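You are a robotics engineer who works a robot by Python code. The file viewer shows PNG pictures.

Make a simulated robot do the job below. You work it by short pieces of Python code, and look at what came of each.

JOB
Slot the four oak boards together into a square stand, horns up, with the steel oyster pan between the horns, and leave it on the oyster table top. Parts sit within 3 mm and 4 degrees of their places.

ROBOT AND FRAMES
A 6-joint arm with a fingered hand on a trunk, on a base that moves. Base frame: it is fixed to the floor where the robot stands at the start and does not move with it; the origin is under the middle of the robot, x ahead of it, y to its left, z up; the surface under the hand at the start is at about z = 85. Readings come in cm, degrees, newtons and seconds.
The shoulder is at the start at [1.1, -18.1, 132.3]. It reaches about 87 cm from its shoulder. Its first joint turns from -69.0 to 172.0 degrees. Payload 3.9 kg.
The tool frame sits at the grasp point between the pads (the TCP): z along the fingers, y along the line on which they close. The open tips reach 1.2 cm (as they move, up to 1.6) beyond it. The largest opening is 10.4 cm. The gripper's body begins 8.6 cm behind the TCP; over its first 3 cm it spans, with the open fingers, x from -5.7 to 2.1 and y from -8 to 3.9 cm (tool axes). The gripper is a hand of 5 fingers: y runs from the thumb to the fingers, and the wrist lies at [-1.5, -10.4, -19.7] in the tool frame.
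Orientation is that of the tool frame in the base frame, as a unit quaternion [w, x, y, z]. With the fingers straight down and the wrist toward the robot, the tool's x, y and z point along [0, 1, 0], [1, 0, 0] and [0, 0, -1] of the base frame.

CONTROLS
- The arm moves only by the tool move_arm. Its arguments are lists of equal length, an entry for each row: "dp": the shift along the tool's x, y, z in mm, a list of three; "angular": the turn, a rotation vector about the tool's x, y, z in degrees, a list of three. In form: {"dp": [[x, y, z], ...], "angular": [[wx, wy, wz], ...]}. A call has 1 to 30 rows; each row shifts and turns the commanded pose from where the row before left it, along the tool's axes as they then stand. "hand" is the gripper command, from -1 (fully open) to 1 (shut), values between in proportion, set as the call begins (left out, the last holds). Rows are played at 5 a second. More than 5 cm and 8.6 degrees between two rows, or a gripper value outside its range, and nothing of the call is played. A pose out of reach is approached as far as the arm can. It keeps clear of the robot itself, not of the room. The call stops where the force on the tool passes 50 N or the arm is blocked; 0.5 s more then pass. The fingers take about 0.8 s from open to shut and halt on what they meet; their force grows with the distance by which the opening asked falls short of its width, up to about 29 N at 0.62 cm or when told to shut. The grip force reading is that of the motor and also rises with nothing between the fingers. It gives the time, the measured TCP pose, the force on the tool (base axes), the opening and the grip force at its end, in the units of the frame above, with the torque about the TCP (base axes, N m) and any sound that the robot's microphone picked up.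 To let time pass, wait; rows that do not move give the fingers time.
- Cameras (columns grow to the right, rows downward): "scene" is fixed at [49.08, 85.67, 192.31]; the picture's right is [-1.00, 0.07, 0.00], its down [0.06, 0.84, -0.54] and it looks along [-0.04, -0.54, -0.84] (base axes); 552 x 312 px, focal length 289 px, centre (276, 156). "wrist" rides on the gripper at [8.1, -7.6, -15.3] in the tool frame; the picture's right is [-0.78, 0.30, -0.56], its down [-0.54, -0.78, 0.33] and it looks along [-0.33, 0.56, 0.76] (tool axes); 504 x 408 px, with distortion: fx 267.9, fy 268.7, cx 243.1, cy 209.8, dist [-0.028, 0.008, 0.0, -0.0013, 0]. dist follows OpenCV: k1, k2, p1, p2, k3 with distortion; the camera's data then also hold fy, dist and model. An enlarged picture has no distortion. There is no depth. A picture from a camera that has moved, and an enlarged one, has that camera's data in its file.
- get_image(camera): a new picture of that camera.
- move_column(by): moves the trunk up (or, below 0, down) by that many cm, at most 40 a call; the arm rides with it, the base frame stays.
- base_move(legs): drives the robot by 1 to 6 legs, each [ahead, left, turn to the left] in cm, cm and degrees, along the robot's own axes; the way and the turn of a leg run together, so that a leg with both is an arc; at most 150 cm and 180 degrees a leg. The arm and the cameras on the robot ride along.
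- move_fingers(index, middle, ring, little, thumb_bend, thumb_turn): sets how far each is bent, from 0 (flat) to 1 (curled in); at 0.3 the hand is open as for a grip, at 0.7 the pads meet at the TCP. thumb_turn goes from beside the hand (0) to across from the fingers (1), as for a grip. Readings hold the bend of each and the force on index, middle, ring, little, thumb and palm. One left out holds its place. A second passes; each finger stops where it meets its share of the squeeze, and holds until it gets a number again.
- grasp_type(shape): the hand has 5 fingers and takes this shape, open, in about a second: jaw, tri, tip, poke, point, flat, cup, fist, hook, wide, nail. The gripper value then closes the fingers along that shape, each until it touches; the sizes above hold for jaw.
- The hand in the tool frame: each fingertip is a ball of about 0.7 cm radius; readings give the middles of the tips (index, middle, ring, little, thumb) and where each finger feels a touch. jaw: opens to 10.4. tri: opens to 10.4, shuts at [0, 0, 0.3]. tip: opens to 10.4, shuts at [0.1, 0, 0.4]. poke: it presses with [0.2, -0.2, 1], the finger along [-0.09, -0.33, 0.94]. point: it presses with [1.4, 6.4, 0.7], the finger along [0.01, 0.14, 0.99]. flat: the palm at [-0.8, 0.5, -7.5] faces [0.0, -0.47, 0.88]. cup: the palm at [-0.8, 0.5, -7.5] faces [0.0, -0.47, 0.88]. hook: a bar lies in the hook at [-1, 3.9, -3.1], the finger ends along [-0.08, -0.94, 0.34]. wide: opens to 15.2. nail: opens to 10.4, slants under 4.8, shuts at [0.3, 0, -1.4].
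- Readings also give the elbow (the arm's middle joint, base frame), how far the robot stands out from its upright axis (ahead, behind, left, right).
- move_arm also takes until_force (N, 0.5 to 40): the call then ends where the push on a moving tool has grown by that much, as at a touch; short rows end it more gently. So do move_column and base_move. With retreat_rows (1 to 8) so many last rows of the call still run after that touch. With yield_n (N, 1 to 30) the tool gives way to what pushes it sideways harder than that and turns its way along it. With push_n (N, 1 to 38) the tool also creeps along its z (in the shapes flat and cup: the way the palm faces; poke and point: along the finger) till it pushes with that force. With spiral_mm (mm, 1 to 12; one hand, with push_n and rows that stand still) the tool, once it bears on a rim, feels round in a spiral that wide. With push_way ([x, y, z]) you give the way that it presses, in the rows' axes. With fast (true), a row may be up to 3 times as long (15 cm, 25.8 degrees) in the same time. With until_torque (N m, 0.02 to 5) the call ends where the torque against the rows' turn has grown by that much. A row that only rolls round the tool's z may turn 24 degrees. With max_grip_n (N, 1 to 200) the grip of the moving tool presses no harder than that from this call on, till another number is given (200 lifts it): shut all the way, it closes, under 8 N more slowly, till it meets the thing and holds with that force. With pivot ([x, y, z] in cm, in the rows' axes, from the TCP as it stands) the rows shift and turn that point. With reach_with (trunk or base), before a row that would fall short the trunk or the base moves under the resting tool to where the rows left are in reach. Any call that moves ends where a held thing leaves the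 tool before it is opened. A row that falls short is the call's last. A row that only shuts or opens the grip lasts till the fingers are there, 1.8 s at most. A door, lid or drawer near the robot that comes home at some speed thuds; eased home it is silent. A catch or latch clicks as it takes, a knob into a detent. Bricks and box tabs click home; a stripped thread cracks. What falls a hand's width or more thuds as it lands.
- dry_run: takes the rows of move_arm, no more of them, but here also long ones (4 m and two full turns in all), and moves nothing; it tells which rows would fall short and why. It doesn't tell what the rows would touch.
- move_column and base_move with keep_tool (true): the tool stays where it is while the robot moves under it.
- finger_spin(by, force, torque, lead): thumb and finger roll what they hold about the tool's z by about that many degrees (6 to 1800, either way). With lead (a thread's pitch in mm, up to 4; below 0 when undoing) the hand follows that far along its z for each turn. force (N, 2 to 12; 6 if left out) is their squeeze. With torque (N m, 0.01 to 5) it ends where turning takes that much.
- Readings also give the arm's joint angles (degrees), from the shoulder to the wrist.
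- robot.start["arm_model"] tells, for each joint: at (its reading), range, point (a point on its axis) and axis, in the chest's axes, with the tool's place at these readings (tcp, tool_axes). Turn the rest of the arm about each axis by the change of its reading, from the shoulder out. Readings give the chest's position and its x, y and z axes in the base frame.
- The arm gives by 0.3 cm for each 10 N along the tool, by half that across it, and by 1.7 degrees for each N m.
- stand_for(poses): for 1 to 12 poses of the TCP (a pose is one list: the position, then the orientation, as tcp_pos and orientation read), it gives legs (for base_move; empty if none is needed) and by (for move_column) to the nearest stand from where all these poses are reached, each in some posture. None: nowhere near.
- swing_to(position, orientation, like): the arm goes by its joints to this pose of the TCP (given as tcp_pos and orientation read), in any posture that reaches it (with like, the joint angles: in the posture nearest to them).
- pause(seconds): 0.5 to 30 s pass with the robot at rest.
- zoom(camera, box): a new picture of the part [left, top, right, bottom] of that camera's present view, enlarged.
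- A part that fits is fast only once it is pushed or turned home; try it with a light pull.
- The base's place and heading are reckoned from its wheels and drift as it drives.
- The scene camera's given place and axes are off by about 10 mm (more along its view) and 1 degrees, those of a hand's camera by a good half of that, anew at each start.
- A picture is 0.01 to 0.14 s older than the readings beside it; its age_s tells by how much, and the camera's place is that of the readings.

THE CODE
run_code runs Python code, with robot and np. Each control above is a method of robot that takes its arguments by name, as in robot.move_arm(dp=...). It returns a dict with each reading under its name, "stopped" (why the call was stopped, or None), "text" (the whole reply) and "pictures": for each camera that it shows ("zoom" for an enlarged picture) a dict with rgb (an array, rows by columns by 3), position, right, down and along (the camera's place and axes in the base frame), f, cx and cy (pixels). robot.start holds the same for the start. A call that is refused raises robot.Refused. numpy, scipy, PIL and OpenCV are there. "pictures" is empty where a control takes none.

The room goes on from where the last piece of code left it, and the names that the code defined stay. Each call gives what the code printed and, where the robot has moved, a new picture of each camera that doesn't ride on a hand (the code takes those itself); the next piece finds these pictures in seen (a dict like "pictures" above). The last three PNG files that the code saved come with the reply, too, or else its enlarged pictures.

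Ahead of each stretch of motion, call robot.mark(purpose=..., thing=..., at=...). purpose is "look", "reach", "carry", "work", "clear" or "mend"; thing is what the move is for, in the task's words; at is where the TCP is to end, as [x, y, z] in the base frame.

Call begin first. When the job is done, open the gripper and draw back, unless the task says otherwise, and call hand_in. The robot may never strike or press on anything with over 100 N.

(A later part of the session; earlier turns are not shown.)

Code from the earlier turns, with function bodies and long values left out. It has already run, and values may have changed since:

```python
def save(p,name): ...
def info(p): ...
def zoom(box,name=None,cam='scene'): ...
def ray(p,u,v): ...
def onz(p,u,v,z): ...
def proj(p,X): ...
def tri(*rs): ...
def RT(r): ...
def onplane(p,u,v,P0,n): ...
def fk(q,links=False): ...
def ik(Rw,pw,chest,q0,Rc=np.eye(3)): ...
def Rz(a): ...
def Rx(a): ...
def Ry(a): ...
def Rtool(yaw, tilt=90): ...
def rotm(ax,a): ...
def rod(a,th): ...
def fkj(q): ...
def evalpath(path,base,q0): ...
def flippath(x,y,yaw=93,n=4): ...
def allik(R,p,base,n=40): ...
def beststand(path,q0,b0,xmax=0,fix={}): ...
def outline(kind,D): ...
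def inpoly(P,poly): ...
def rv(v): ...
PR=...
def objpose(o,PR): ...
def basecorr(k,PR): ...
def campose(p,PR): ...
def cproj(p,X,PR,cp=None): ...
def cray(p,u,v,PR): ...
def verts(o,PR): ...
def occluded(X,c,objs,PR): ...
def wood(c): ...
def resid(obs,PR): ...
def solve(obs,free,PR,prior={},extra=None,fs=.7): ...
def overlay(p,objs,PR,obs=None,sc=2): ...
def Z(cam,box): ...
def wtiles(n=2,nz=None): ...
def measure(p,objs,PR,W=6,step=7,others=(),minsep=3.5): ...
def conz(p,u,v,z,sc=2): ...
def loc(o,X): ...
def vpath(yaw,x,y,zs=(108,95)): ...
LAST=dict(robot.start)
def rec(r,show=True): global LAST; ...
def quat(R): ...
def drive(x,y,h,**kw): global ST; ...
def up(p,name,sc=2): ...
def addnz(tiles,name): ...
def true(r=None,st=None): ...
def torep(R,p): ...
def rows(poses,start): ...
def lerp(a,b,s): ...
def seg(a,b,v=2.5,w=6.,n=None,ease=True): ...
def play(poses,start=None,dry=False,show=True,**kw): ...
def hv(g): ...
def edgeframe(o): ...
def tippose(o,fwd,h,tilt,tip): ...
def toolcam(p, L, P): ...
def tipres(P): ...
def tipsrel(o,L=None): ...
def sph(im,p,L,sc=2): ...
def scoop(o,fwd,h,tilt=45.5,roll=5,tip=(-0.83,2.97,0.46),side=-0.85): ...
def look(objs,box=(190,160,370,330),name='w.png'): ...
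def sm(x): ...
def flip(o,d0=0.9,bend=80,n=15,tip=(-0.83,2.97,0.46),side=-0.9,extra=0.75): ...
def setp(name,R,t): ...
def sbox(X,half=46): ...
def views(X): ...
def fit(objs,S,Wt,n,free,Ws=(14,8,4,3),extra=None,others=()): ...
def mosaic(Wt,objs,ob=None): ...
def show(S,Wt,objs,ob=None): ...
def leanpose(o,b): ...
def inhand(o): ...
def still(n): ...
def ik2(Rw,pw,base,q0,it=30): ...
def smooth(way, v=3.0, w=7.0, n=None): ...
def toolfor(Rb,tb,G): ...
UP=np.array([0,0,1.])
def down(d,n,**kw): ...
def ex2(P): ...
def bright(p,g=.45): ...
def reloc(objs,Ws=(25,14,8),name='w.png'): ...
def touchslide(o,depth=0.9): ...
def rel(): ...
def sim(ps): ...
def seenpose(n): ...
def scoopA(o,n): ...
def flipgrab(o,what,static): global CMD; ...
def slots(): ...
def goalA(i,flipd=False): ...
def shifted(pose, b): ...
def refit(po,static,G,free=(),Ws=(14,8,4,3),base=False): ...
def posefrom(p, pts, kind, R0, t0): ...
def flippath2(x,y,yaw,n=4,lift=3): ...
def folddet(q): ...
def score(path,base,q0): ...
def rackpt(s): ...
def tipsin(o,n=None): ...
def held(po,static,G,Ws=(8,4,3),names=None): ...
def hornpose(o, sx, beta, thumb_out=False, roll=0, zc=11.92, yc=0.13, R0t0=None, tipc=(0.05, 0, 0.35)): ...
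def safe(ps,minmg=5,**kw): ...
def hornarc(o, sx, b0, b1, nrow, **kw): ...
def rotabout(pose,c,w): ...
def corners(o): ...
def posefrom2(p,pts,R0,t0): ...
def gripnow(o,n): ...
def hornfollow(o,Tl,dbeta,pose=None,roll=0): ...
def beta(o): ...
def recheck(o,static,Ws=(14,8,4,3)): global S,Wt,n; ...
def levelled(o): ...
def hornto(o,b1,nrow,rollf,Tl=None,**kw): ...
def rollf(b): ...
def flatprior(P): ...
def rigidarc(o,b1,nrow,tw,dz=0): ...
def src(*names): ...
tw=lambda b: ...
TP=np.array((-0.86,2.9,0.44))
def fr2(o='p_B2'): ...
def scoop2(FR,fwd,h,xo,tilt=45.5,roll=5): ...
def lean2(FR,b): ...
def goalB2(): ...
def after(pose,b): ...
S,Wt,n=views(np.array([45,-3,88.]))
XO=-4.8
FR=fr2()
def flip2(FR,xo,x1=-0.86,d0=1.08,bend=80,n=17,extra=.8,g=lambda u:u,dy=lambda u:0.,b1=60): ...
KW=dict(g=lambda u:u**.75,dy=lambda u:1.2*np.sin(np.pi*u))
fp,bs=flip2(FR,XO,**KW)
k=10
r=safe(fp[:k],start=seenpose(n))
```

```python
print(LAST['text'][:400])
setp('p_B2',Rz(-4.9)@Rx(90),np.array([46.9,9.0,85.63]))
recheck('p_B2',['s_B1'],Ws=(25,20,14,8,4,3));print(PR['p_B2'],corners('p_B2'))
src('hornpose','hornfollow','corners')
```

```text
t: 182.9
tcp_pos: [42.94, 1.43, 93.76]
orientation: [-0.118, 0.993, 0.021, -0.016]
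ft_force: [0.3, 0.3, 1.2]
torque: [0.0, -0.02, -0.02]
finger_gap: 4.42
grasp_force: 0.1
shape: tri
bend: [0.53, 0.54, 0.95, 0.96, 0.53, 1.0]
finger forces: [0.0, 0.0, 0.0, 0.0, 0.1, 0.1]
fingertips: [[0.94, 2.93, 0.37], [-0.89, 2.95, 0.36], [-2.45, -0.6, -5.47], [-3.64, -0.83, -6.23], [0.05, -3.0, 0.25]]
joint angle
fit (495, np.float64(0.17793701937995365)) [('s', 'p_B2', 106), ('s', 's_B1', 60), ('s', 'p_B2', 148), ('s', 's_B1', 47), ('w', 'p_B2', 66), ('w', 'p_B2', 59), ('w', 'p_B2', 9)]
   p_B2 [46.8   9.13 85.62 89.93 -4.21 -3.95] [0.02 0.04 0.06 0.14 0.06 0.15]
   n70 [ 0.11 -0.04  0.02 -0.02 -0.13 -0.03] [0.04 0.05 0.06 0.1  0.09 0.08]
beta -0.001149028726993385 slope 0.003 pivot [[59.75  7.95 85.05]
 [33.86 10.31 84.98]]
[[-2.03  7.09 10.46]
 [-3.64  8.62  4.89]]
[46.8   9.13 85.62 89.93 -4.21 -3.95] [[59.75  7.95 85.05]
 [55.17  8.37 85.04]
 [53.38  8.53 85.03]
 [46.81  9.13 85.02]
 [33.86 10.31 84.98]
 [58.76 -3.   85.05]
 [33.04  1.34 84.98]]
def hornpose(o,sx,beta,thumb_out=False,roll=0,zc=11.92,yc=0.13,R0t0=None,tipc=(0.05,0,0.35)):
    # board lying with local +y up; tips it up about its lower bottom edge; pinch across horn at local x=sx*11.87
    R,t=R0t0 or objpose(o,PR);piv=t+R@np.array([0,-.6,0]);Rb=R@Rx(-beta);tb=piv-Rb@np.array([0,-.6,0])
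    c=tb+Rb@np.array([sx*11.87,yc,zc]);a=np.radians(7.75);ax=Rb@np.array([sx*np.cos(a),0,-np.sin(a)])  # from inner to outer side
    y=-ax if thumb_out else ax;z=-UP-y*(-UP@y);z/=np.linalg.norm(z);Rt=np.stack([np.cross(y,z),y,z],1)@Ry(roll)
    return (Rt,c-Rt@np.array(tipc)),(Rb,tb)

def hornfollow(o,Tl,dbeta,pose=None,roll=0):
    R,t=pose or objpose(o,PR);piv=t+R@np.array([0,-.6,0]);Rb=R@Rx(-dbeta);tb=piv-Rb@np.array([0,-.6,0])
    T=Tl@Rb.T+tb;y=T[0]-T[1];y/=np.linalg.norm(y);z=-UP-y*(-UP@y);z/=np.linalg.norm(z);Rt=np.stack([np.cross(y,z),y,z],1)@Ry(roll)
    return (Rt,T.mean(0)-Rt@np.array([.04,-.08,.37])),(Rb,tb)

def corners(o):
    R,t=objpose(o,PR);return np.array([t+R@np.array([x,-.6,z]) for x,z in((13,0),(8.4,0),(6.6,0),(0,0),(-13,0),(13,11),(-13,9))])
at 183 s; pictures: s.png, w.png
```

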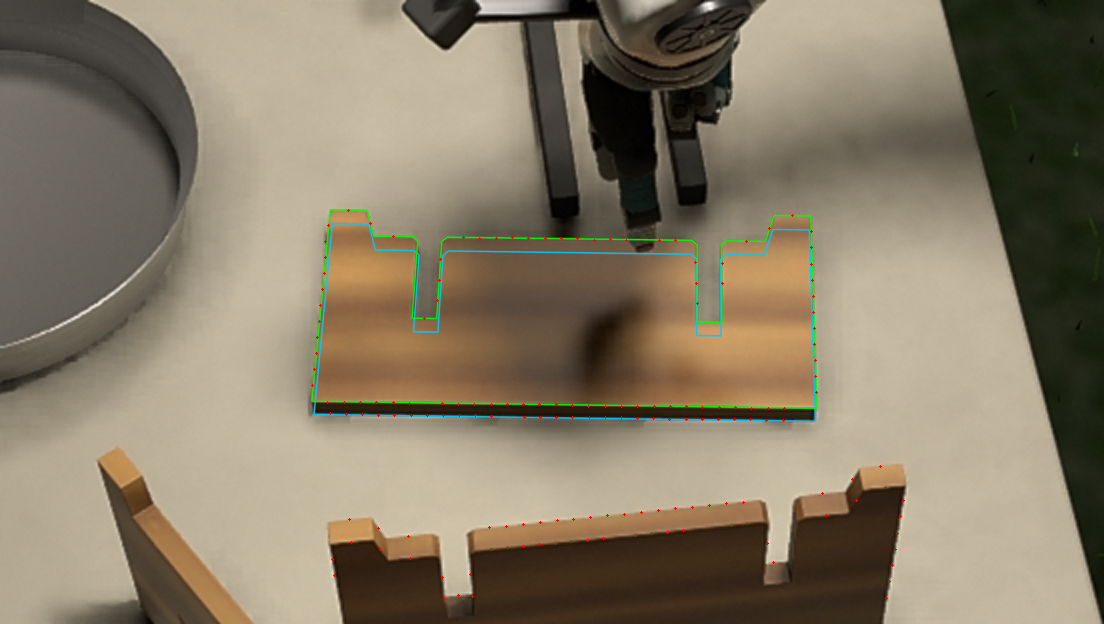

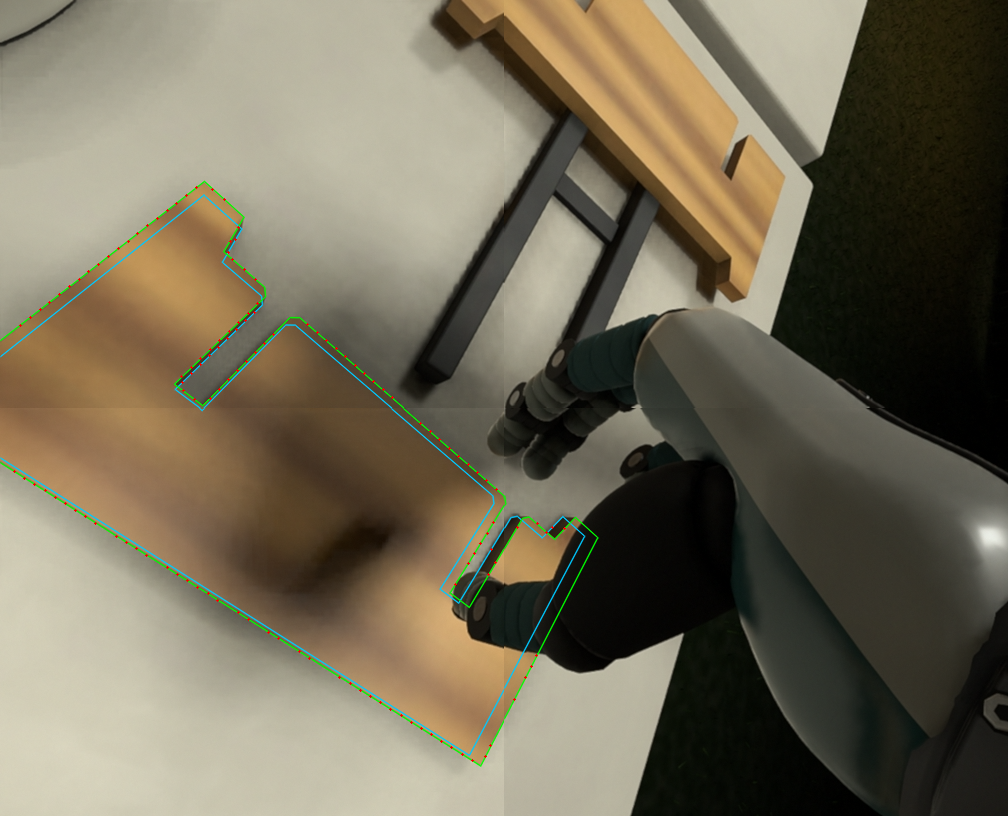

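```python
o='p_B2'
def arcfrom(cur,pose,b0,b1,nrow,tw):
    R,t=pose;piv=t+R@[0,-.6,0];ax=R[:,0].copy();ax[2]=0;ax/=np.linalg.norm(ax);out=[]
    for b in np.linspace(b0,b1,nrow+1)[1:]:
        P=rotabout(cur,piv,-ax*(b-b0));c=P[1]+P[0]@np.array([0,-.08,.37]);out.append(rotabout(P,c,ax*(tw(b)-tw(b0))))
    return out
hp=hornpose(o,-1,0,yc=0.2,zc=11.72,roll=-36,tipc=(.04,-.08,.37))[0];print(hp[1],hp[0].round(2))
tw=lambda b: np.interp(b,[40,90],[0,45])
arc=arcfrom(hp,objpose(o,PR),0,90,6,tw);print(arc[-1][0][:,2],arc[-1][1])
gb=goalB2()
pa=[(hp[0],hp[1]+UP*3),hp]+arc+[(arc[-1][0],arc[-1][1]+UP*5)]
gr=(Rtool(88),np.array([46.8,10,94.]));pa2=[lerp(pa[-1],(gr[0],gr[1]+UP*6),.5),(gr[0],gr[1]+UP*6),gr,(Rtool(92.7),gb[1]+UP*9.2)]
rp=[torep(*p) for p in pa];rp2=[torep(*p) for p in pa2]
res=[]
for bx in(-3.5,-7,-11):
  for by in (26,31,36,41,46):
    for h in (6,12,18,24):
        mg,qs=score(rp,(bx,by,h,-12),[-46,115,0,75,-35,88,-20]);mg2,qs2=score(rp2,(bx,by,h,-12),qs[-1]);res.append((round(min(mg,mg2),1),round(mg,1),round(mg2,1),bx,by,h,qs[0].round().tolist(),qs2[-1].round().tolist()))
res.sort(reverse=True)
for x in res[:8]: print(x)
res.sort(key=lambda x:-x[1])
for x in res[:4]: print(x)
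```

```text
[33.8  -1.63 86.1 ] [[-0.18 -0.97  0.13]
 [-0.79  0.22  0.57]
 [-0.59 -0.   -0.81]]
[ 0.07 -0.17 -0.98] [34.96 11.07 97.06]
(np.float64(8.0), np.float64(8.0), np.float64(18.1), -3.5, 36, 12, [-41.0, 100.0, 0.0, 73.0, -36.0, 92.0, -20.0], [-39.0, 118.0, 0.0, 86.0, -12.0, 56.0, 65.0])
(np.float64(7.7), np.float64(7.7), np.float64(24.4), -3.5, 41, 12, [-47.0, 102.0, 0.0, 62.0, -32.0, 97.0, -30.0], [-39.0, 114.0, 0.0, 78.0, -15.0, 63.0, 63.0])
(np.float64(7.1), np.float64(7.1), np.float64(18.3), -7, 31, 18, [-29.0, 90.0, 0.0, 75.0, -44.0, 94.0, -9.0], [-39.0, 117.0, 0.0, 86.0, -12.0, 53.0, 70.0])
(np.float64(3.8), np.float64(3.8), np.float64(12.4), -7, 36, 12, [-54.0, 111.0, 0.0, 66.0, -21.0, 91.0, -28.0], [-47.0, 126.0, 0.0, 79.0, -1.0, 59.0, 59.0])
(np.float64(3.1), np.float64(3.1), np.float64(12.4), -11, 31, 18, [-51.0, 108.0, 0.0, 69.0, -21.0, 88.0, -23.0], [-47.0, 125.0, 0.0, 77.0, 1.0, 57.0, 62.0])
(np.float64(0.9), np.float64(0.9), np.float64(17.5), -11, 36, 18, [-56.0, 107.0, 0.0, 58.0, -19.0, 95.0, -30.0], [-48.0, 121.0, 0.0, 70.0, -2.0, 63.0, 60.0])
(np.float64(-0.9), np.float64(-0.9), np.float64(11.5), -3.5, 41, 6, [-59.0, 116.0, 0.0, 61.0, -19.0, 94.0, -36.0], [-48.0, 128.0, 0.0, 77.0, -0.0, 62.0, 54.0])
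(np.float64(-2.1), np.float64(-2.1), np.float64(10.7), -3.5, 31, 12, [-40.0, 101.0, 0.0, 82.0, -35.0, 86.0, -14.0], [-41.0, 124.0, 0.0, 92.0, -7.0, 49.0, 66.0])
(np.float64(8.0), np.float64(8.0), np.float64(18.1), -3.5, 36, 12, [-41.0, 100.0, 0.0, 73.0, -36.0, 92.0, -20.0], [-39.0, 118.0, 0.0, 86.0, -12.0, 56.0, 65.0])
(np.float64(7.7), np.float64(7.7), np.float64(24.4), -3.5, 41, 12, [-47.0, 102.0, 0.0, 62.0, -32.0, 97.0, -30.0], [-39.0, 114.0, 0.0, 78.0, -15.0, 63.0, 63.0])
(np.float64(7.1), np.float64(7.1), np.float64(18.3), -7, 31, 18, [-29.0, 90.0, 0.0, 75.0, -44.0, 94.0, -9.0], [-39.0, 117.0, 0.0, 86.0, -12.0, 53.0, 70.0])
(np.float64(3.8), np.float64(3.8), np.float64(12.4), -7, 36, 12, [-54.0, 111.0, 0.0, 66.0, -21.0, 91.0, -28.0], [-47.0, 126.0, 0.0, 79.0, -1.0, 59.0, 59.0])
at 183 s; pictures: none, as the robot has not moved
```

```python
for B in [(-4.08,46.73,12),(-4,43,12),(-4,39,12),(-4,38,13.5),(-4,36,13.5),(-5,35,15)]:
    mg,qs=score(rp,(*B,-12),[-46,115,0,75,-35,88,-20]);mg2,qs2=score(rp2,(*B,-12),qs[-1]);print(B,round(mg,1),round(mg2,1),np.array(qs)[:,0].round(),np.array(qs)[:,1].round(),[round(folddet(q)) for q in qs])
```

```text
(-4.08, 46.73, 12) -9.7 22.3 [-65. -76. -44. -26. -24. -24. -26. -29. -22.] [108. 111. 103. 100. 105. 109. 114. 121. 121.] [14, 15, 13, 9, 12, 13, 16, 19, 19]
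(-4, 43, 12) 1.7 24.0 [-54. -64. -38. -26. -27. -27. -29. -32. -24.] [105. 108. 101. 101. 109. 114. 120. 127. 127.] [14, 16, 11, 10, 13, 16, 18, 20, 20]
(-4, 39, 12) 9.2 21.1 [-46. -57. -35. -29. -30. -30. -32. -34. -27.] [102. 107. 101. 105. 115. 120. 127. 134. 134.] [13, 16, 11, 12, 16, 18, 20, 22, 22]
(-4, 38, 13.5) 11.6 23.3 [-39. -52. -27. -23. -27. -28. -30. -33. -26.] [ 97. 102.  94. 100. 112. 118. 125. 132. 132.] [9, 13, 6, 9, 14, 16, 19, 21, 21]
(-4, 36, 13.5) 10.7 20.6 [-37. -50. -28. -26. -29. -30. -32. -34. -27.] [ 96. 102.  95. 103. 115. 121. 129. 136. 136.] [8, 13, 7, 10, 15, 17, 20, 22, 22]
(-5, 35, 15) 10.8 20.8 [-34. -49. -26. -26. -30. -30. -32. -35. -28.] [ 94. 101.  94. 103. 115. 121. 128. 136. 136.] [7, 12, 6, 10, 15, 18, 20, 23, 22]
at 183 s; pictures: none, as the robot has not moved
```

```python
robot.mark(purpose='mend',thing='flat oak board (slots up): pinch its horn',at=hp[1].round(1).tolist())
r=rec(robot.grasp_type(shape='tip'))
r=drive(-4,38.3,12.5);assert not r['stopped']
ob,n=reloc(['p_B2','f_A2','s_B1'],Ws=(25,14,8));print(true()[1])
cur=true();g=(hp[0],hp[1]+UP*2.0)
for s,dx,dy,dz in ((.5,0,0,2),(.5,3,0,3),(.5,0,3,2),(.5,3,3,2),(.6,3,3,2)):
    m=lerp(cur,g,s);ps=smooth([cur,(m[0],m[1]+[dx,dy,dz]),g],v=3,w=7.8);mg,qs=sim(ps);print(s,dx,dy,dz,len(ps),round(mg,1),[round(folddet(q)) for q in qs],play(ps,dry=True)[:21])
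```

```text
{'t': 183.8, 'stopped': None, 'tcp_pos': [42.93, 1.44, 93.77], 'ft_force': [-0.2, 0.5, 0.0], 'torque': [0.01, 0.02, 0.01], 'finger_gap': 9.38, 'grasp_force': 0.0, 'finger forces': [0.0, 0.0, 0.0, 0.0, 0.0, 0.0], 'joint angles': [-18.3, 106.6, 0.0, 88.6, -96.9, 75.0, -74.8]}
{'t': 185.8, 'stopped': None, 'tcp_pos': [43.4, -6.64, 93.45], 'ft_force': [-0.4, 0.7, 0.1], 'torque': [0.0, -0.02, -0.02], 'finger_gap': 9.47, 'grasp_force': 0.0, 'finger forces': [0.0, 0.1, 0.1, 0.1, 0.1, 0.0], 'joint angles': [-18.7, 106.8, 0.0, 88.3, -96.6, 74.6, -75.0]}
base [-4.02, 38.31, 12.1]
fit (178, np.float64(0.1292781352927861)) [('w', 'p_B2', 15), ('w', 'f_A2', 28), ('w', 'f_A2', 65), ('w', 'p_B2', 65), ('w', 'p_B2', 5)]
   b11 [-0.24  0.08 -0.06] [0.09 0.08 0.12]
   n71 [ 0.   -0.    0.04  0.07 -0.18  0.  ] [0.08 0.08 0.02 0.03 0.06 0.12]
[43.14 -6.56 93.45]
0.5 0 0 2 18 17.3 [10, 12, 13, 15, 16, 17, 18, 18, 19, 19, 18, 18, 17, 17, 16, 15, 14, 14] every row is in reach
0.5 3 0 3 18 16.7 [11, 13, 16, 18, 20, 21, 22, 23, 24, 23, 23, 22, 21, 20, 18, 16, 15, 14] every row is in reach
0.5 0 3 2 18 17.4 [10, 12, 14, 16, 17, 18, 19, 19, 20, 19, 19, 18, 17, 17, 16, 15, 14, 14] every row is in reach
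0.5 3 3 2 18 16.2 [11, 14, 16, 19, 21, 22, 23, 24, 25, 25, 24, 23, 22, 20, 18, 17, 15, 14] every row is in reach
0.6 3 3 2 18 16.4 [11, 14, 16, 19, 21, 22, 23, 24, 24, 24, 24, 23, 22, 20, 19, 17, 15, 14] every row is in reach
at 191 s; pictures: scene, w.png
```

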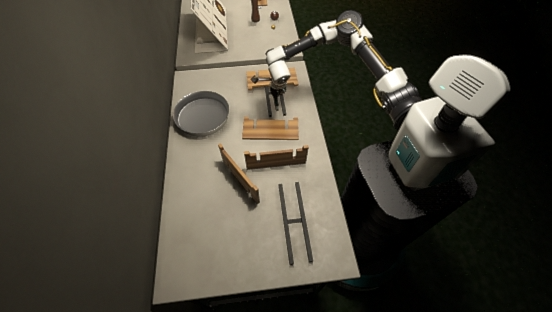

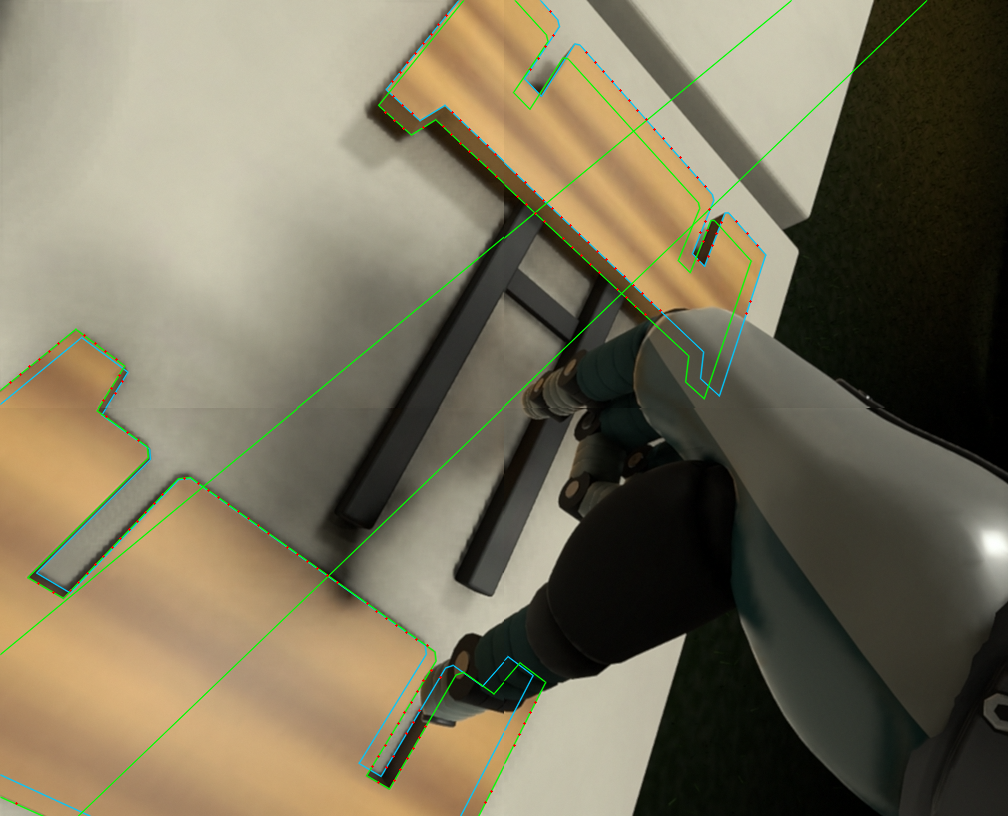

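```python
m=lerp(cur,g,.5);ps=smooth([cur,(m[0],m[1]+[0,0,2]),g],v=3,w=7.8)
r=safe(ps,hand=0.15,max_grip_n=8)
recheck('p_B2',['f_A2'],Ws=(8,4,3));print(r['fingertips'])
hp=hornpose(o,-1,0,yc=0.2,zc=11.72,roll=-36,tipc=(.04,-.08,.37))[0];print(hp[1],seenpose(n)[1])
```

```text
{'t': 197.2, 'stopped': None, 'tcp_pos': [34.3, -1.74, 88.03], 'ft_force': [-0.1, -0.5, 0.3], 'torque': [0.03, -0.02, 0.01], 'finger_gap': 4.43, 'grasp_force': 0.1, 'finger forces': [0.0, 0.0, 0.0, 0.0, 0.1, 0.0], 'joint angles': [-48.0, 102.7, 0.0, 67.5, -30.9, 91.9, -26.5]}
fit (305, np.float64(0.18474153796216375)) [('s', 'p_B2', 108), ('s', 'p_B2', 154), ('w', 'p_B2', 34), ('w', 'p_B2', 9)]
   p_B2 [46.83  9.16 85.66 90.01 -4.17 -4.2 ] [0.02 0.05 0.07 0.12 0.07 0.17]
   n72 [-0.01 -0.01 -0.02 -0.05  0.    0.01] [0.05 0.07 0.07 0.1  0.11 0.11]
beta -0.07978359947453427 slope -0.0 pivot [[59.77  7.95 85.06]
 [33.88 10.37 85.07]]
[[-14.6    2.05  11.36]
 [ -8.73   2.17  12.24]]
[[-0.03, 2.93, 0.35], [-0.91, -0.38, -4.76], [-2.45, -0.6, -5.47], [-3.64, -0.83, -6.23], [0.01, -3.01, 0.23]]
[33.8  -1.57 86.17] [34.04 -1.67 87.99]
at 197 s; pictures: scene, s.png, w.png
```

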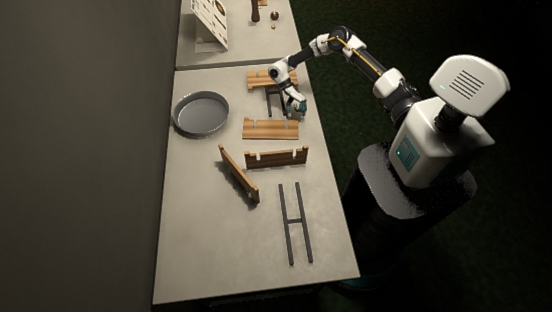

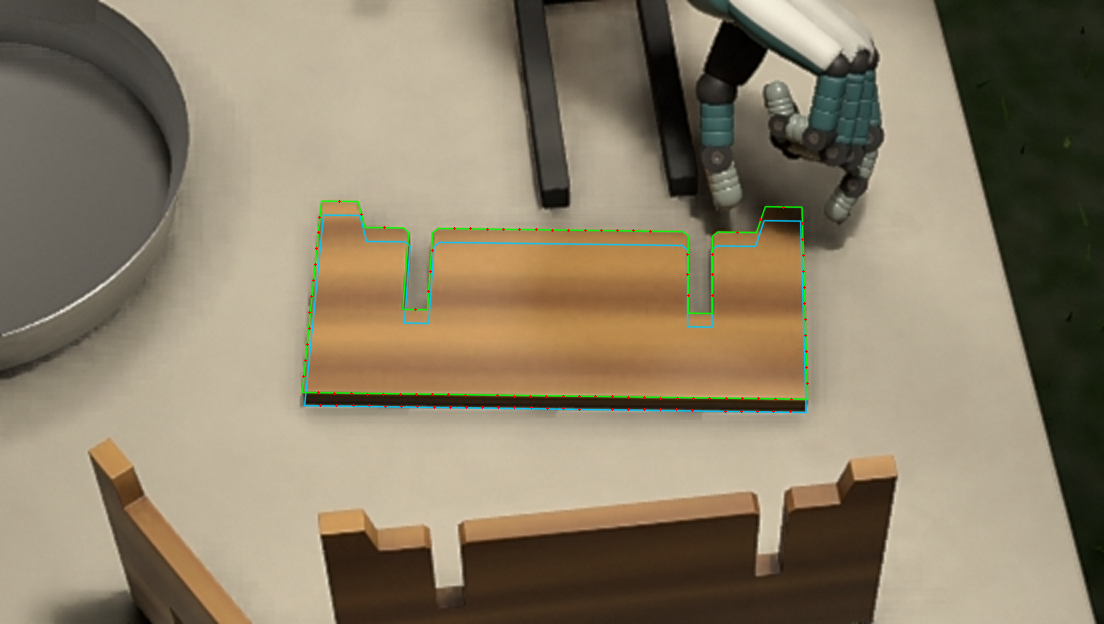

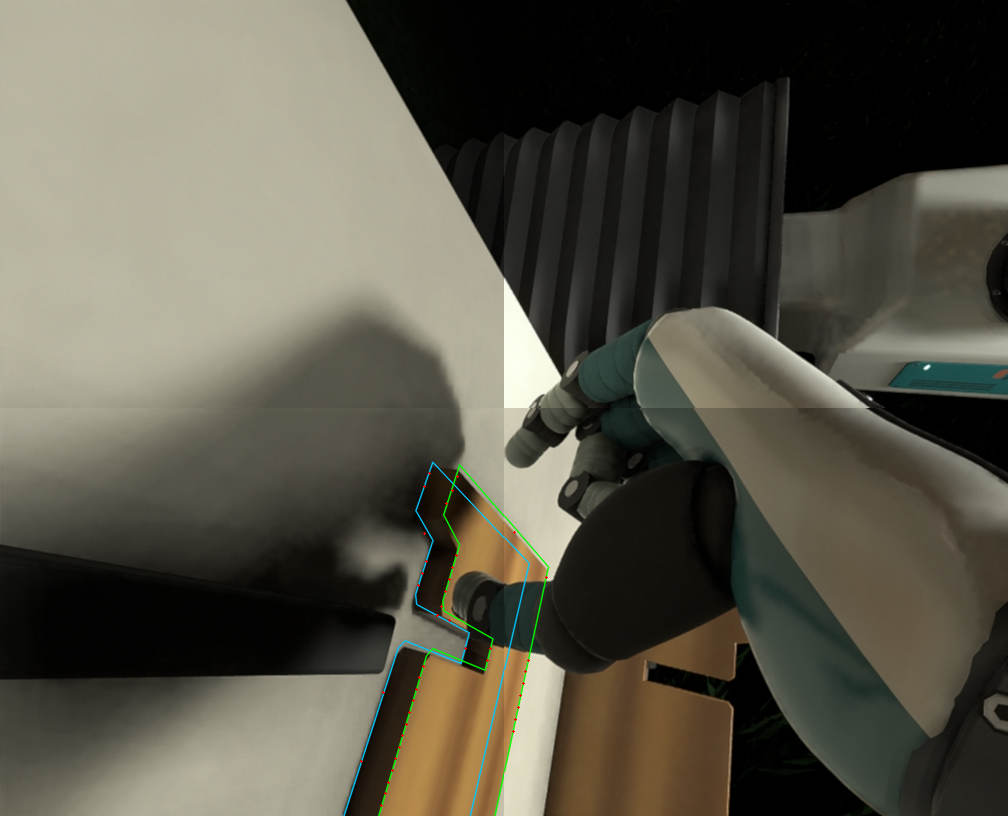

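```python
hp=(hp[0],hp[1]-UP*.05)
cur=seenpose(n);ps=seg(cur,(hp[0],hp[1]+UP*.35),n=3,ease=False)+[(hp[0],hp[1]+UP*z) for z in(.22,.1,0,-.1,-.2,-.3)]
r=safe(ps,start=cur,until_force=2.2);print(r.get('touch'),r['text'][:200])
recheck('p_B2',['f_A2'],Ws=(4,3))
```

```text
{'t': 199.9, 'stopped': "stopped in row 9: the force on the tool changed by as much as was asked; the commanded pose now lies on the row's line, as far along as the tool got", 'tcp_pos': [33.89, -1.73, 86.15], 'ft_force': [-0.2, -1.3, 2.8], 'torque': [-0.01, -0.06, 0.0], 'finger_gap': 4.35, 'grasp_force': 0.0, 'finger forces': [0.1, 0.0, 0.0, 0.0, 2.2, 0.0], 'joint angles': [-55.6, 105.5, 0.0, 66.3, -24.8, 89.4, -30.8]}
[None, None, None, None, [0.25, -3.43, 1.2]] t: 199.9
tcp_pos: [33.89, -1.73, 86.15]
orientation: [0.241, -0.589, 0.746, 0.196]
ft_force: [-0.2, -1.3, 2.8]
torque: [-0.01, -0.06, 0.0]
finger_gap: 4.35
grasp_force: 0.0
shape: tip
bend: [0.53, 0.9
fit (299, np.float64(0.1880031328537688)) [('s', 'p_B2', 106), ('s', 'p_B2', 151), ('w', 'p_B2', 21), ('w', 'p_B2', 21)]
   p_B2 [46.82  9.12 85.61 89.94 -4.17 -4.15] [0.02 0.05 0.07 0.11 0.07 0.18]
   n73 [ 0.04  0.02 -0.04 -0.03 -0.03 -0.03] [0.04 0.06 0.06 0.1  0.11 0.1 ]
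beta -0.010563324500732222 slope 0.0 pivot [[59.76  7.92 85.01]
 [33.88 10.32 85.01]]
[[-14.95   0.26  11.27]
 [ -9.1    0.31  12.17]]
at 200 s; pictures: scene, s.png, w.png
```

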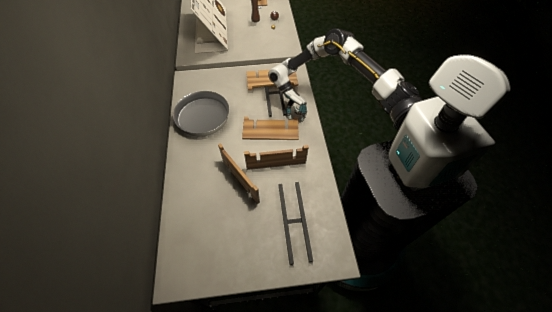

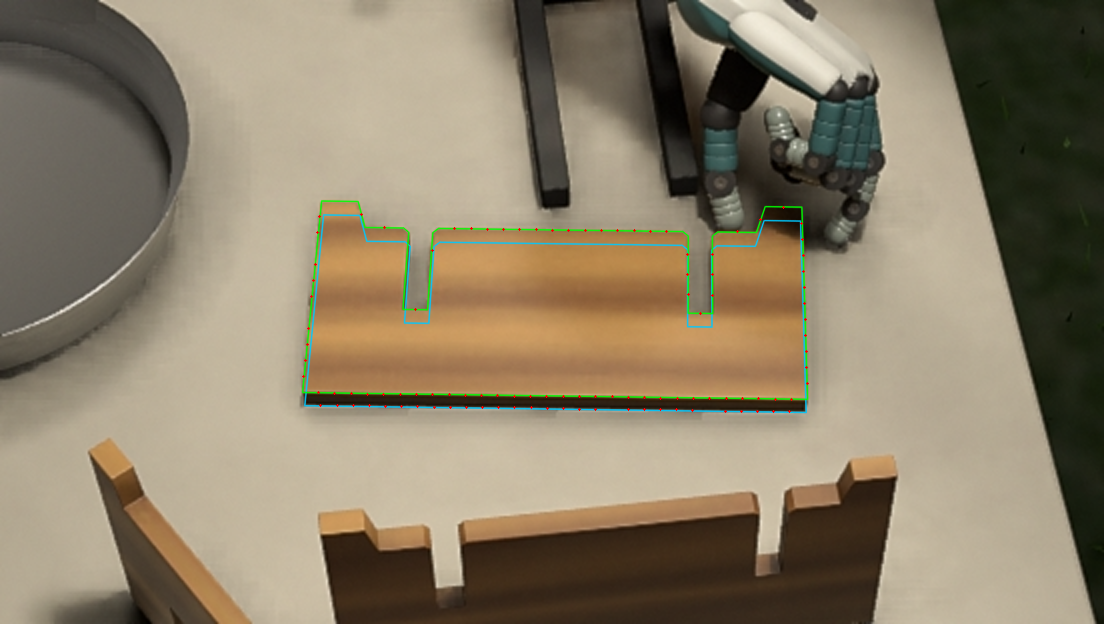

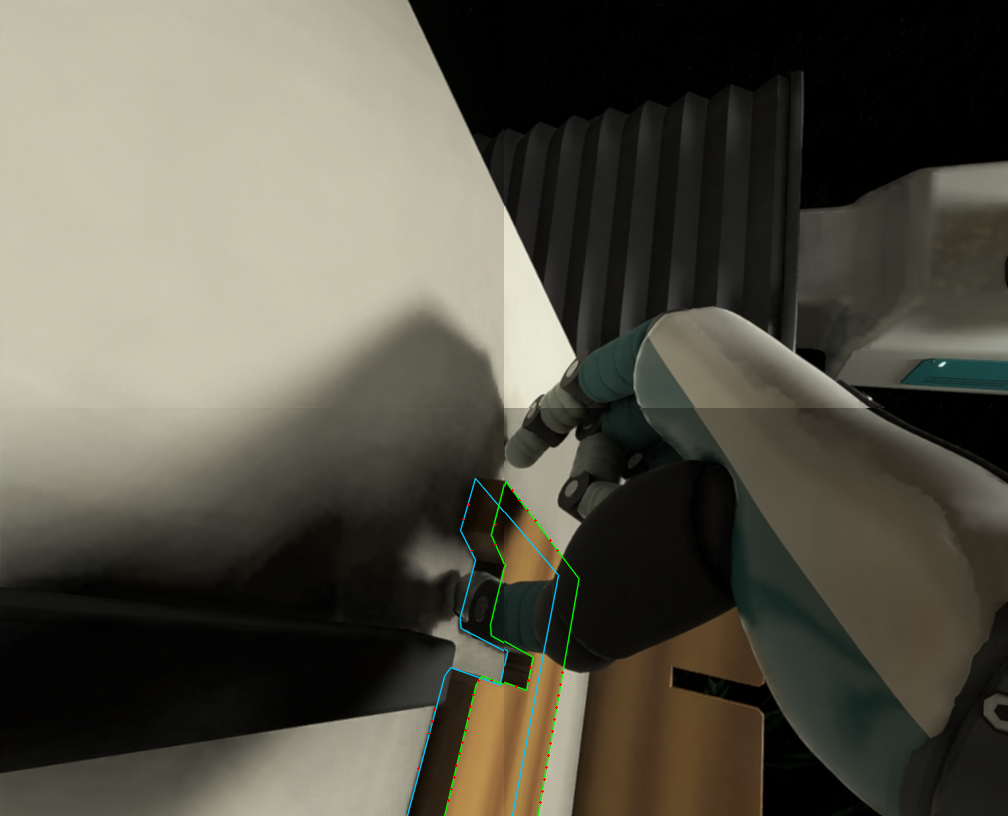

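```python
cur=true();r=play([cur]*3+[(cur[0],cur[1]-UP*.06)]+[(cur[0],cur[1]-UP*.12)]*4,hand=1,max_grip_n=8);print(r.get('touch'),r['fingertips'])
if r['finger forces'][0]<6: r=rec(robot.move_arm(**still(2),hand=1));print(r.get('touch'),r['fingertips'])
def flatprior(P): return np.r_[(P['p_B2'][2]-85.62)/.01]
S,Wt,n=views(np.array([45,3,86.]));ob=fit(['p_B2','s_B1'],S,Wt,n,['p_B2'],Ws=(8,4,3),extra=flatprior);TL=gripnow('p_B2',n);print(TL);show(S,Wt,['p_B2'],ob)
```

```text
{'t': 202.4, 'stopped': None, 'tcp_pos': [34.01, -1.55, 86.14], 'ft_force': [-0.8, -1.7, 6.1], 'torque': [0.06, 0.04, -0.03], 'finger_gap': 1.74, 'grasp_force': 8.2, 'finger forces': [12.3, 0.0, 0.1, 0.1, 9.0, 0.1], 'joint angles': [-55.9, 105.7, 0.0, 66.3, -24.5, 89.5, -31.0]}
[[0.15, 1.22, 0.78], None, None, None, [0.02, -1.34, 0.37]] [[0.11, 1.38, 0.35], [-0.89, -0.29, -5.8], [-2.48, -0.57, -6.52], [-3.63, -0.68, -6.9], [-0.04, -1.96, 0.3]]
fit (266, np.float64(0.17910192938432368)) [('s', 'p_B2', 153), ('s', 's_B1', 36), ('w', 'p_B2', 28), ('w', 'p_B2', 23), ('w', 's_B1', 26)]
   p_B2 [46.77  9.15 85.62 89.94 -4.44 -4.26] [0.02 0.01 0.01 0.09 0.07 0.16]
   n74 [-0.06  0.07  0.04 -0.01 -0.05  0.15] [0.04 0.05 0.05 0.07 0.1  0.07]
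[[-13.39   0.25  11.47]
 [-10.07   0.34  11.82]]
at 202 s; pictures: scene, s.png, w.png
```

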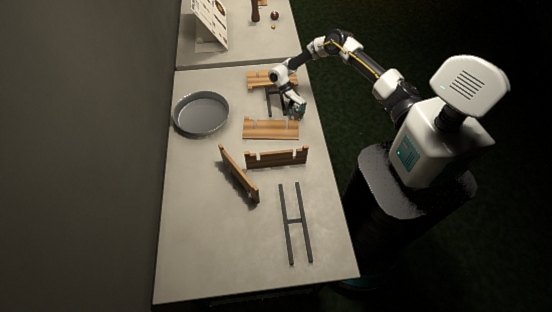

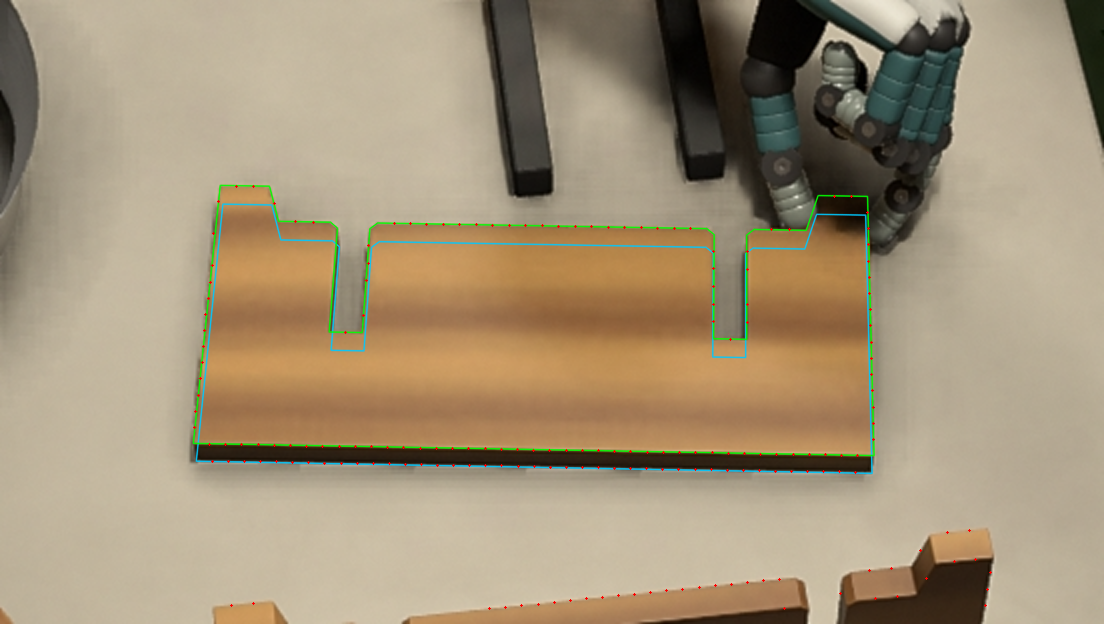

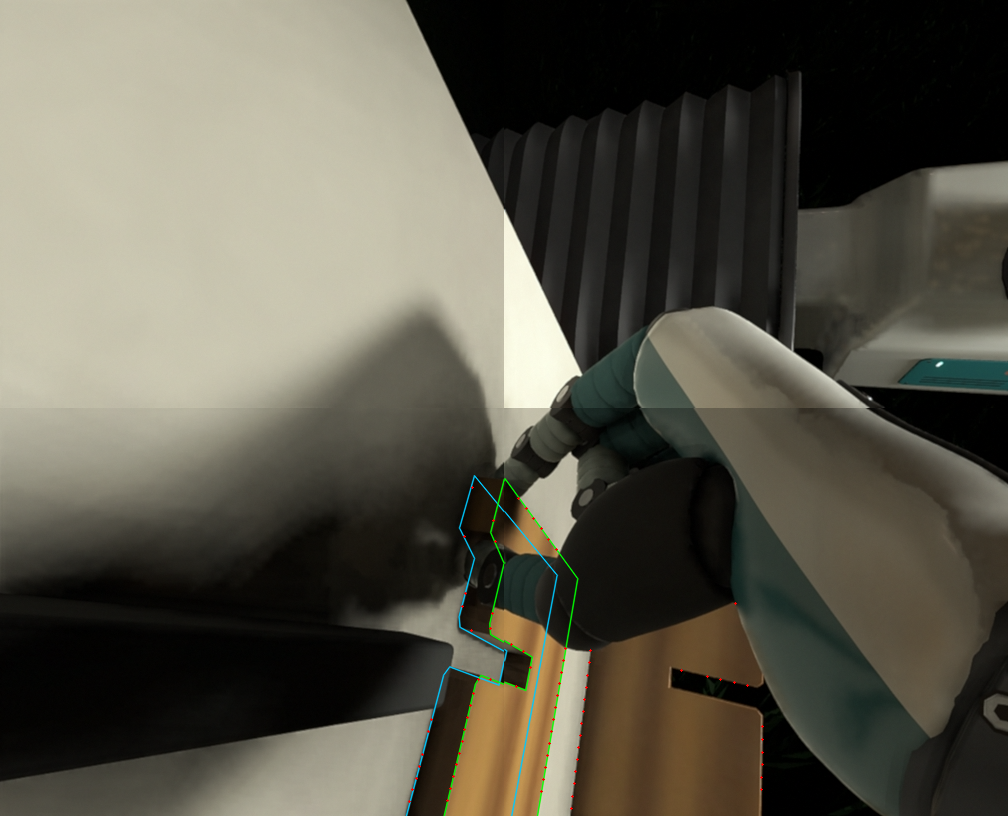

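```python
tw=lambda b: np.interp(b,[42,90],[0,42])
robot.mark(purpose='mend',thing='flat oak board (slots up): tip it upright by its horn',at=[35,11,97])
ps,P=rigidarc('p_B2',18,5,tw,dz=0)
r=safe(ps,start=seenpose(n),minmg=3);print(r.get('touch'),r['fingertips']);setp('p_B2',*P);recheck('p_B2',['s_B1'],Ws=(20,14,8,4,3))
```

```text
{'t': 204.3, 'stopped': None, 'tcp_pos': [33.92, -0.69, 89.69], 'ft_force': [-0.5, -0.2, -1.1], 'torque': [0.01, 0.0, -0.02], 'finger_gap': 1.6, 'grasp_force': 7.2, 'finger forces': [7.5, 0.0, 0.1, 0.0, 7.8, 0.0], 'joint angles': [-32.0, 99.7, 0.0, 78.7, -51.4, 90.5, -0.8]}
[[0.0, 1.03, 0.51], None, None, None, [-0.09, -1.31, 0.41]] [[0.05, 1.39, 0.42], [-0.84, -0.17, -5.83], [-2.52, -0.43, -6.57], [-3.72, -0.53, -7.07], [-0.04, -1.96, 0.3]]
fit (394, np.float64(0.09759906829070185)) [('s', 'p_B2', 95), ('s', 's_B1', 61), ('s', 'p_B2', 124), ('s', 's_B1', 36), ('w', 'p_B2', 32), ('w', 'p_B2', 25), ('w', 's_B1', 21)]
   p_B2 [46.8   9.37 85.56 73.14 -3.6  -4.92] [0.01 0.02 0.02 0.1  0.08 0.15]
   n75 [-0.05 -0.01 -0.05 -0.12  0.04  0.  ] [0.04 0.05 0.05 0.08 0.1  0.08]
beta 16.802122909927828 slope -0.001 pivot [[59.71  7.91 84.98]
 [33.84 10.48 85.  ]]
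[[-13.49   0.25  11.57]
 [-10.17   0.39  12.  ]]
at 204 s; pictures: scene, s.png, w.png
```

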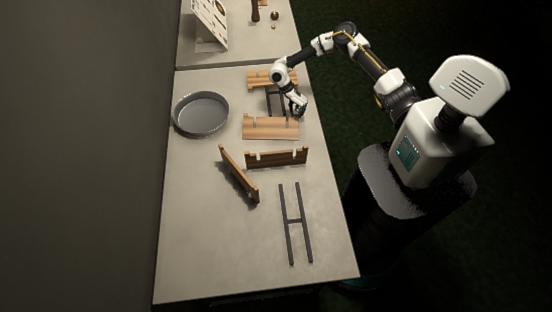

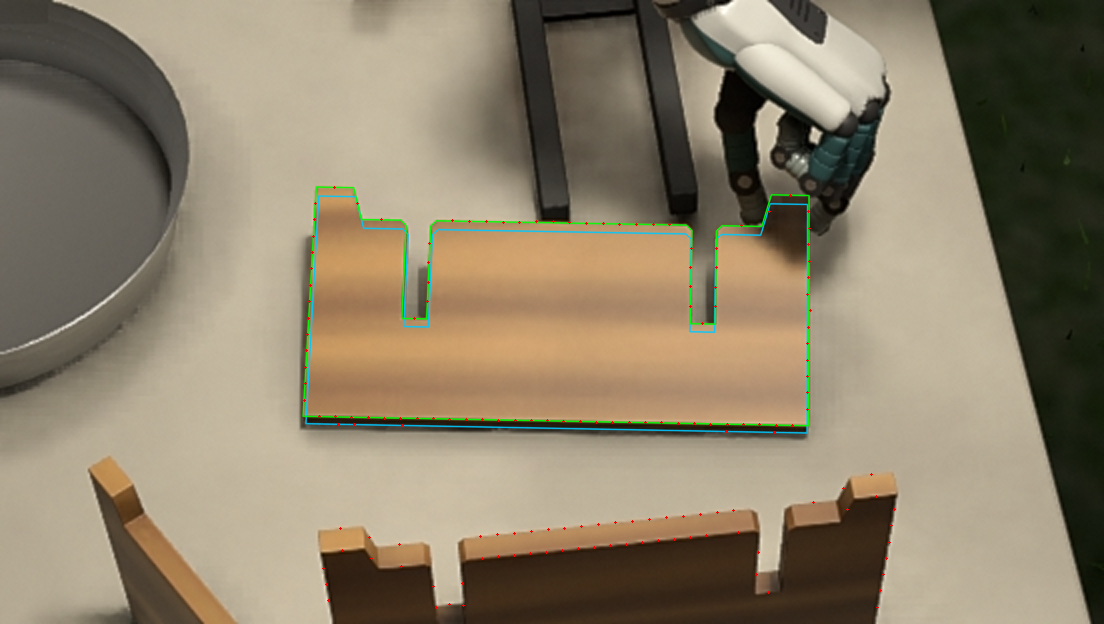

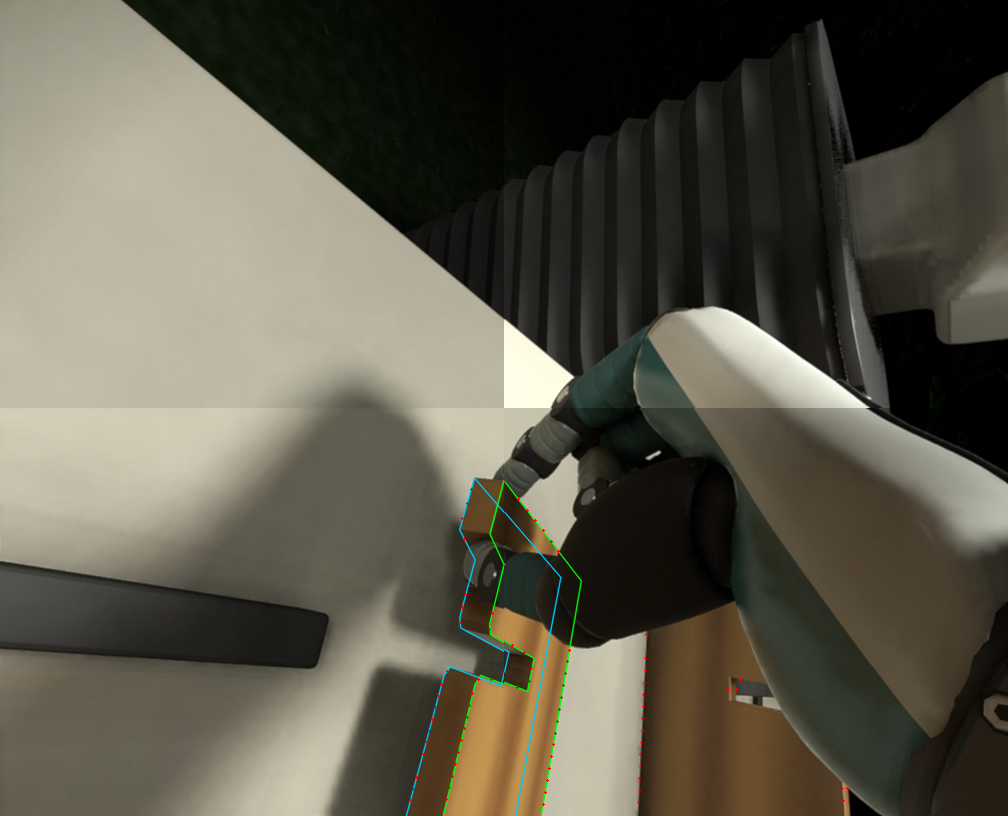

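```python
def arcto(o,b1,nrow,tw,goal,dz=0,gain=1.):
    ps,P=rigidarc(o,b1,nrow,tw,dz);R,t=objpose(o,PR);piv=t+R@[0,-.6,0];gR,gt=goal;gp=gt+gR@[0,-.6,0]
    dyaw=np.degrees(np.arctan2(gR[1,0],gR[0,0])-np.arctan2(R[1,0],R[0,0]))*gain;d=(gp-piv)*gain;d[2]=0;out=[]
    def T(p,u): q=rotabout(p,piv,UP*dyaw*u);return q[0],q[1]+d*u
    for k,p in enumerate(ps): out.append(T(p,sm(min(1,(k+1)/nrow*1.1))))
    print('dyaw',dyaw,'d',d);return out,T(P,1)
def footerr(o,goal):
    gR,gt=goal;c=corners(o)[[0,4]];e=(c-gt)@gR;print('foot error far,near (x,y)',(e[0,:2]-[13,-.6]).round(2),(e[1,:2]-[-13,-.6]).round(2))
gb=goalB2()
ps,P=arcto('p_B2',52,10,tw,gb,dz=-.1)
r=safe(ps,start=seenpose(n),minmg=3);print(r.get('touch'),r['fingertips']);setp('p_B2',*P);recheck('p_B2',['s_B1'],Ws=(25,20,14,8,4,3));footerr('p_B2',gb)
```

```text
dyaw 8.337389011670183 d [-0.99 -1.65  0.  ]
{'t': 206.9, 'stopped': None, 'tcp_pos': [34.38, 0.57, 95.13], 'ft_force': [-0.7, -0.3, -1.4], 'torque': [-0.02, 0.0, -0.03], 'finger_gap': 1.6, 'grasp_force': 8.1, 'finger forces': [7.5, 0.1, 0.1, 0.0, 7.3, 0.1], 'joint angles': [-28.7, 115.7, 0.0, 93.4, -62.3, 88.9, 20.7]}
[[-0.03, 1.0, 0.52], None, None, None, [-0.16, -1.33, 0.4]] [[0.05, 1.39, 0.42], [-0.84, -0.17, -5.83], [-2.52, -0.43, -6.57], [-3.72, -0.53, -7.07], [-0.04, -1.96, 0.3]]
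fit (292, np.float64(0.07897901652709338)) [('s', 'p_B2', 68), ('s', 's_B1', 56), ('s', 'p_B2', 91), ('s', 's_B1', 13), ('w', 'p_B2', 29), ('w', 'p_B2', 15), ('w', 's_B1', 20)]
   p_B2 [45.91  8.01 85.39 38.92  0.42  1.38] [0.01 0.02 0.03 0.12 0.13 0.15]
   n76 [ 0.   -0.04  0.   -0.03  0.02 -0.02] [0.04 0.06 0.06 0.08 0.1  0.08]
beta 51.07738393779003 slope 0.001 pivot [[58.91  7.86 85.03]
 [32.92  7.22 85.  ]]
[[-13.31   0.27  11.64]
 [ -9.98   0.4   12.05]]
foot error far,near (x,y) [ 0.13 -0.29] [0.13 0.27]
at 207 s; pictures: scene, s.png, w.png
```

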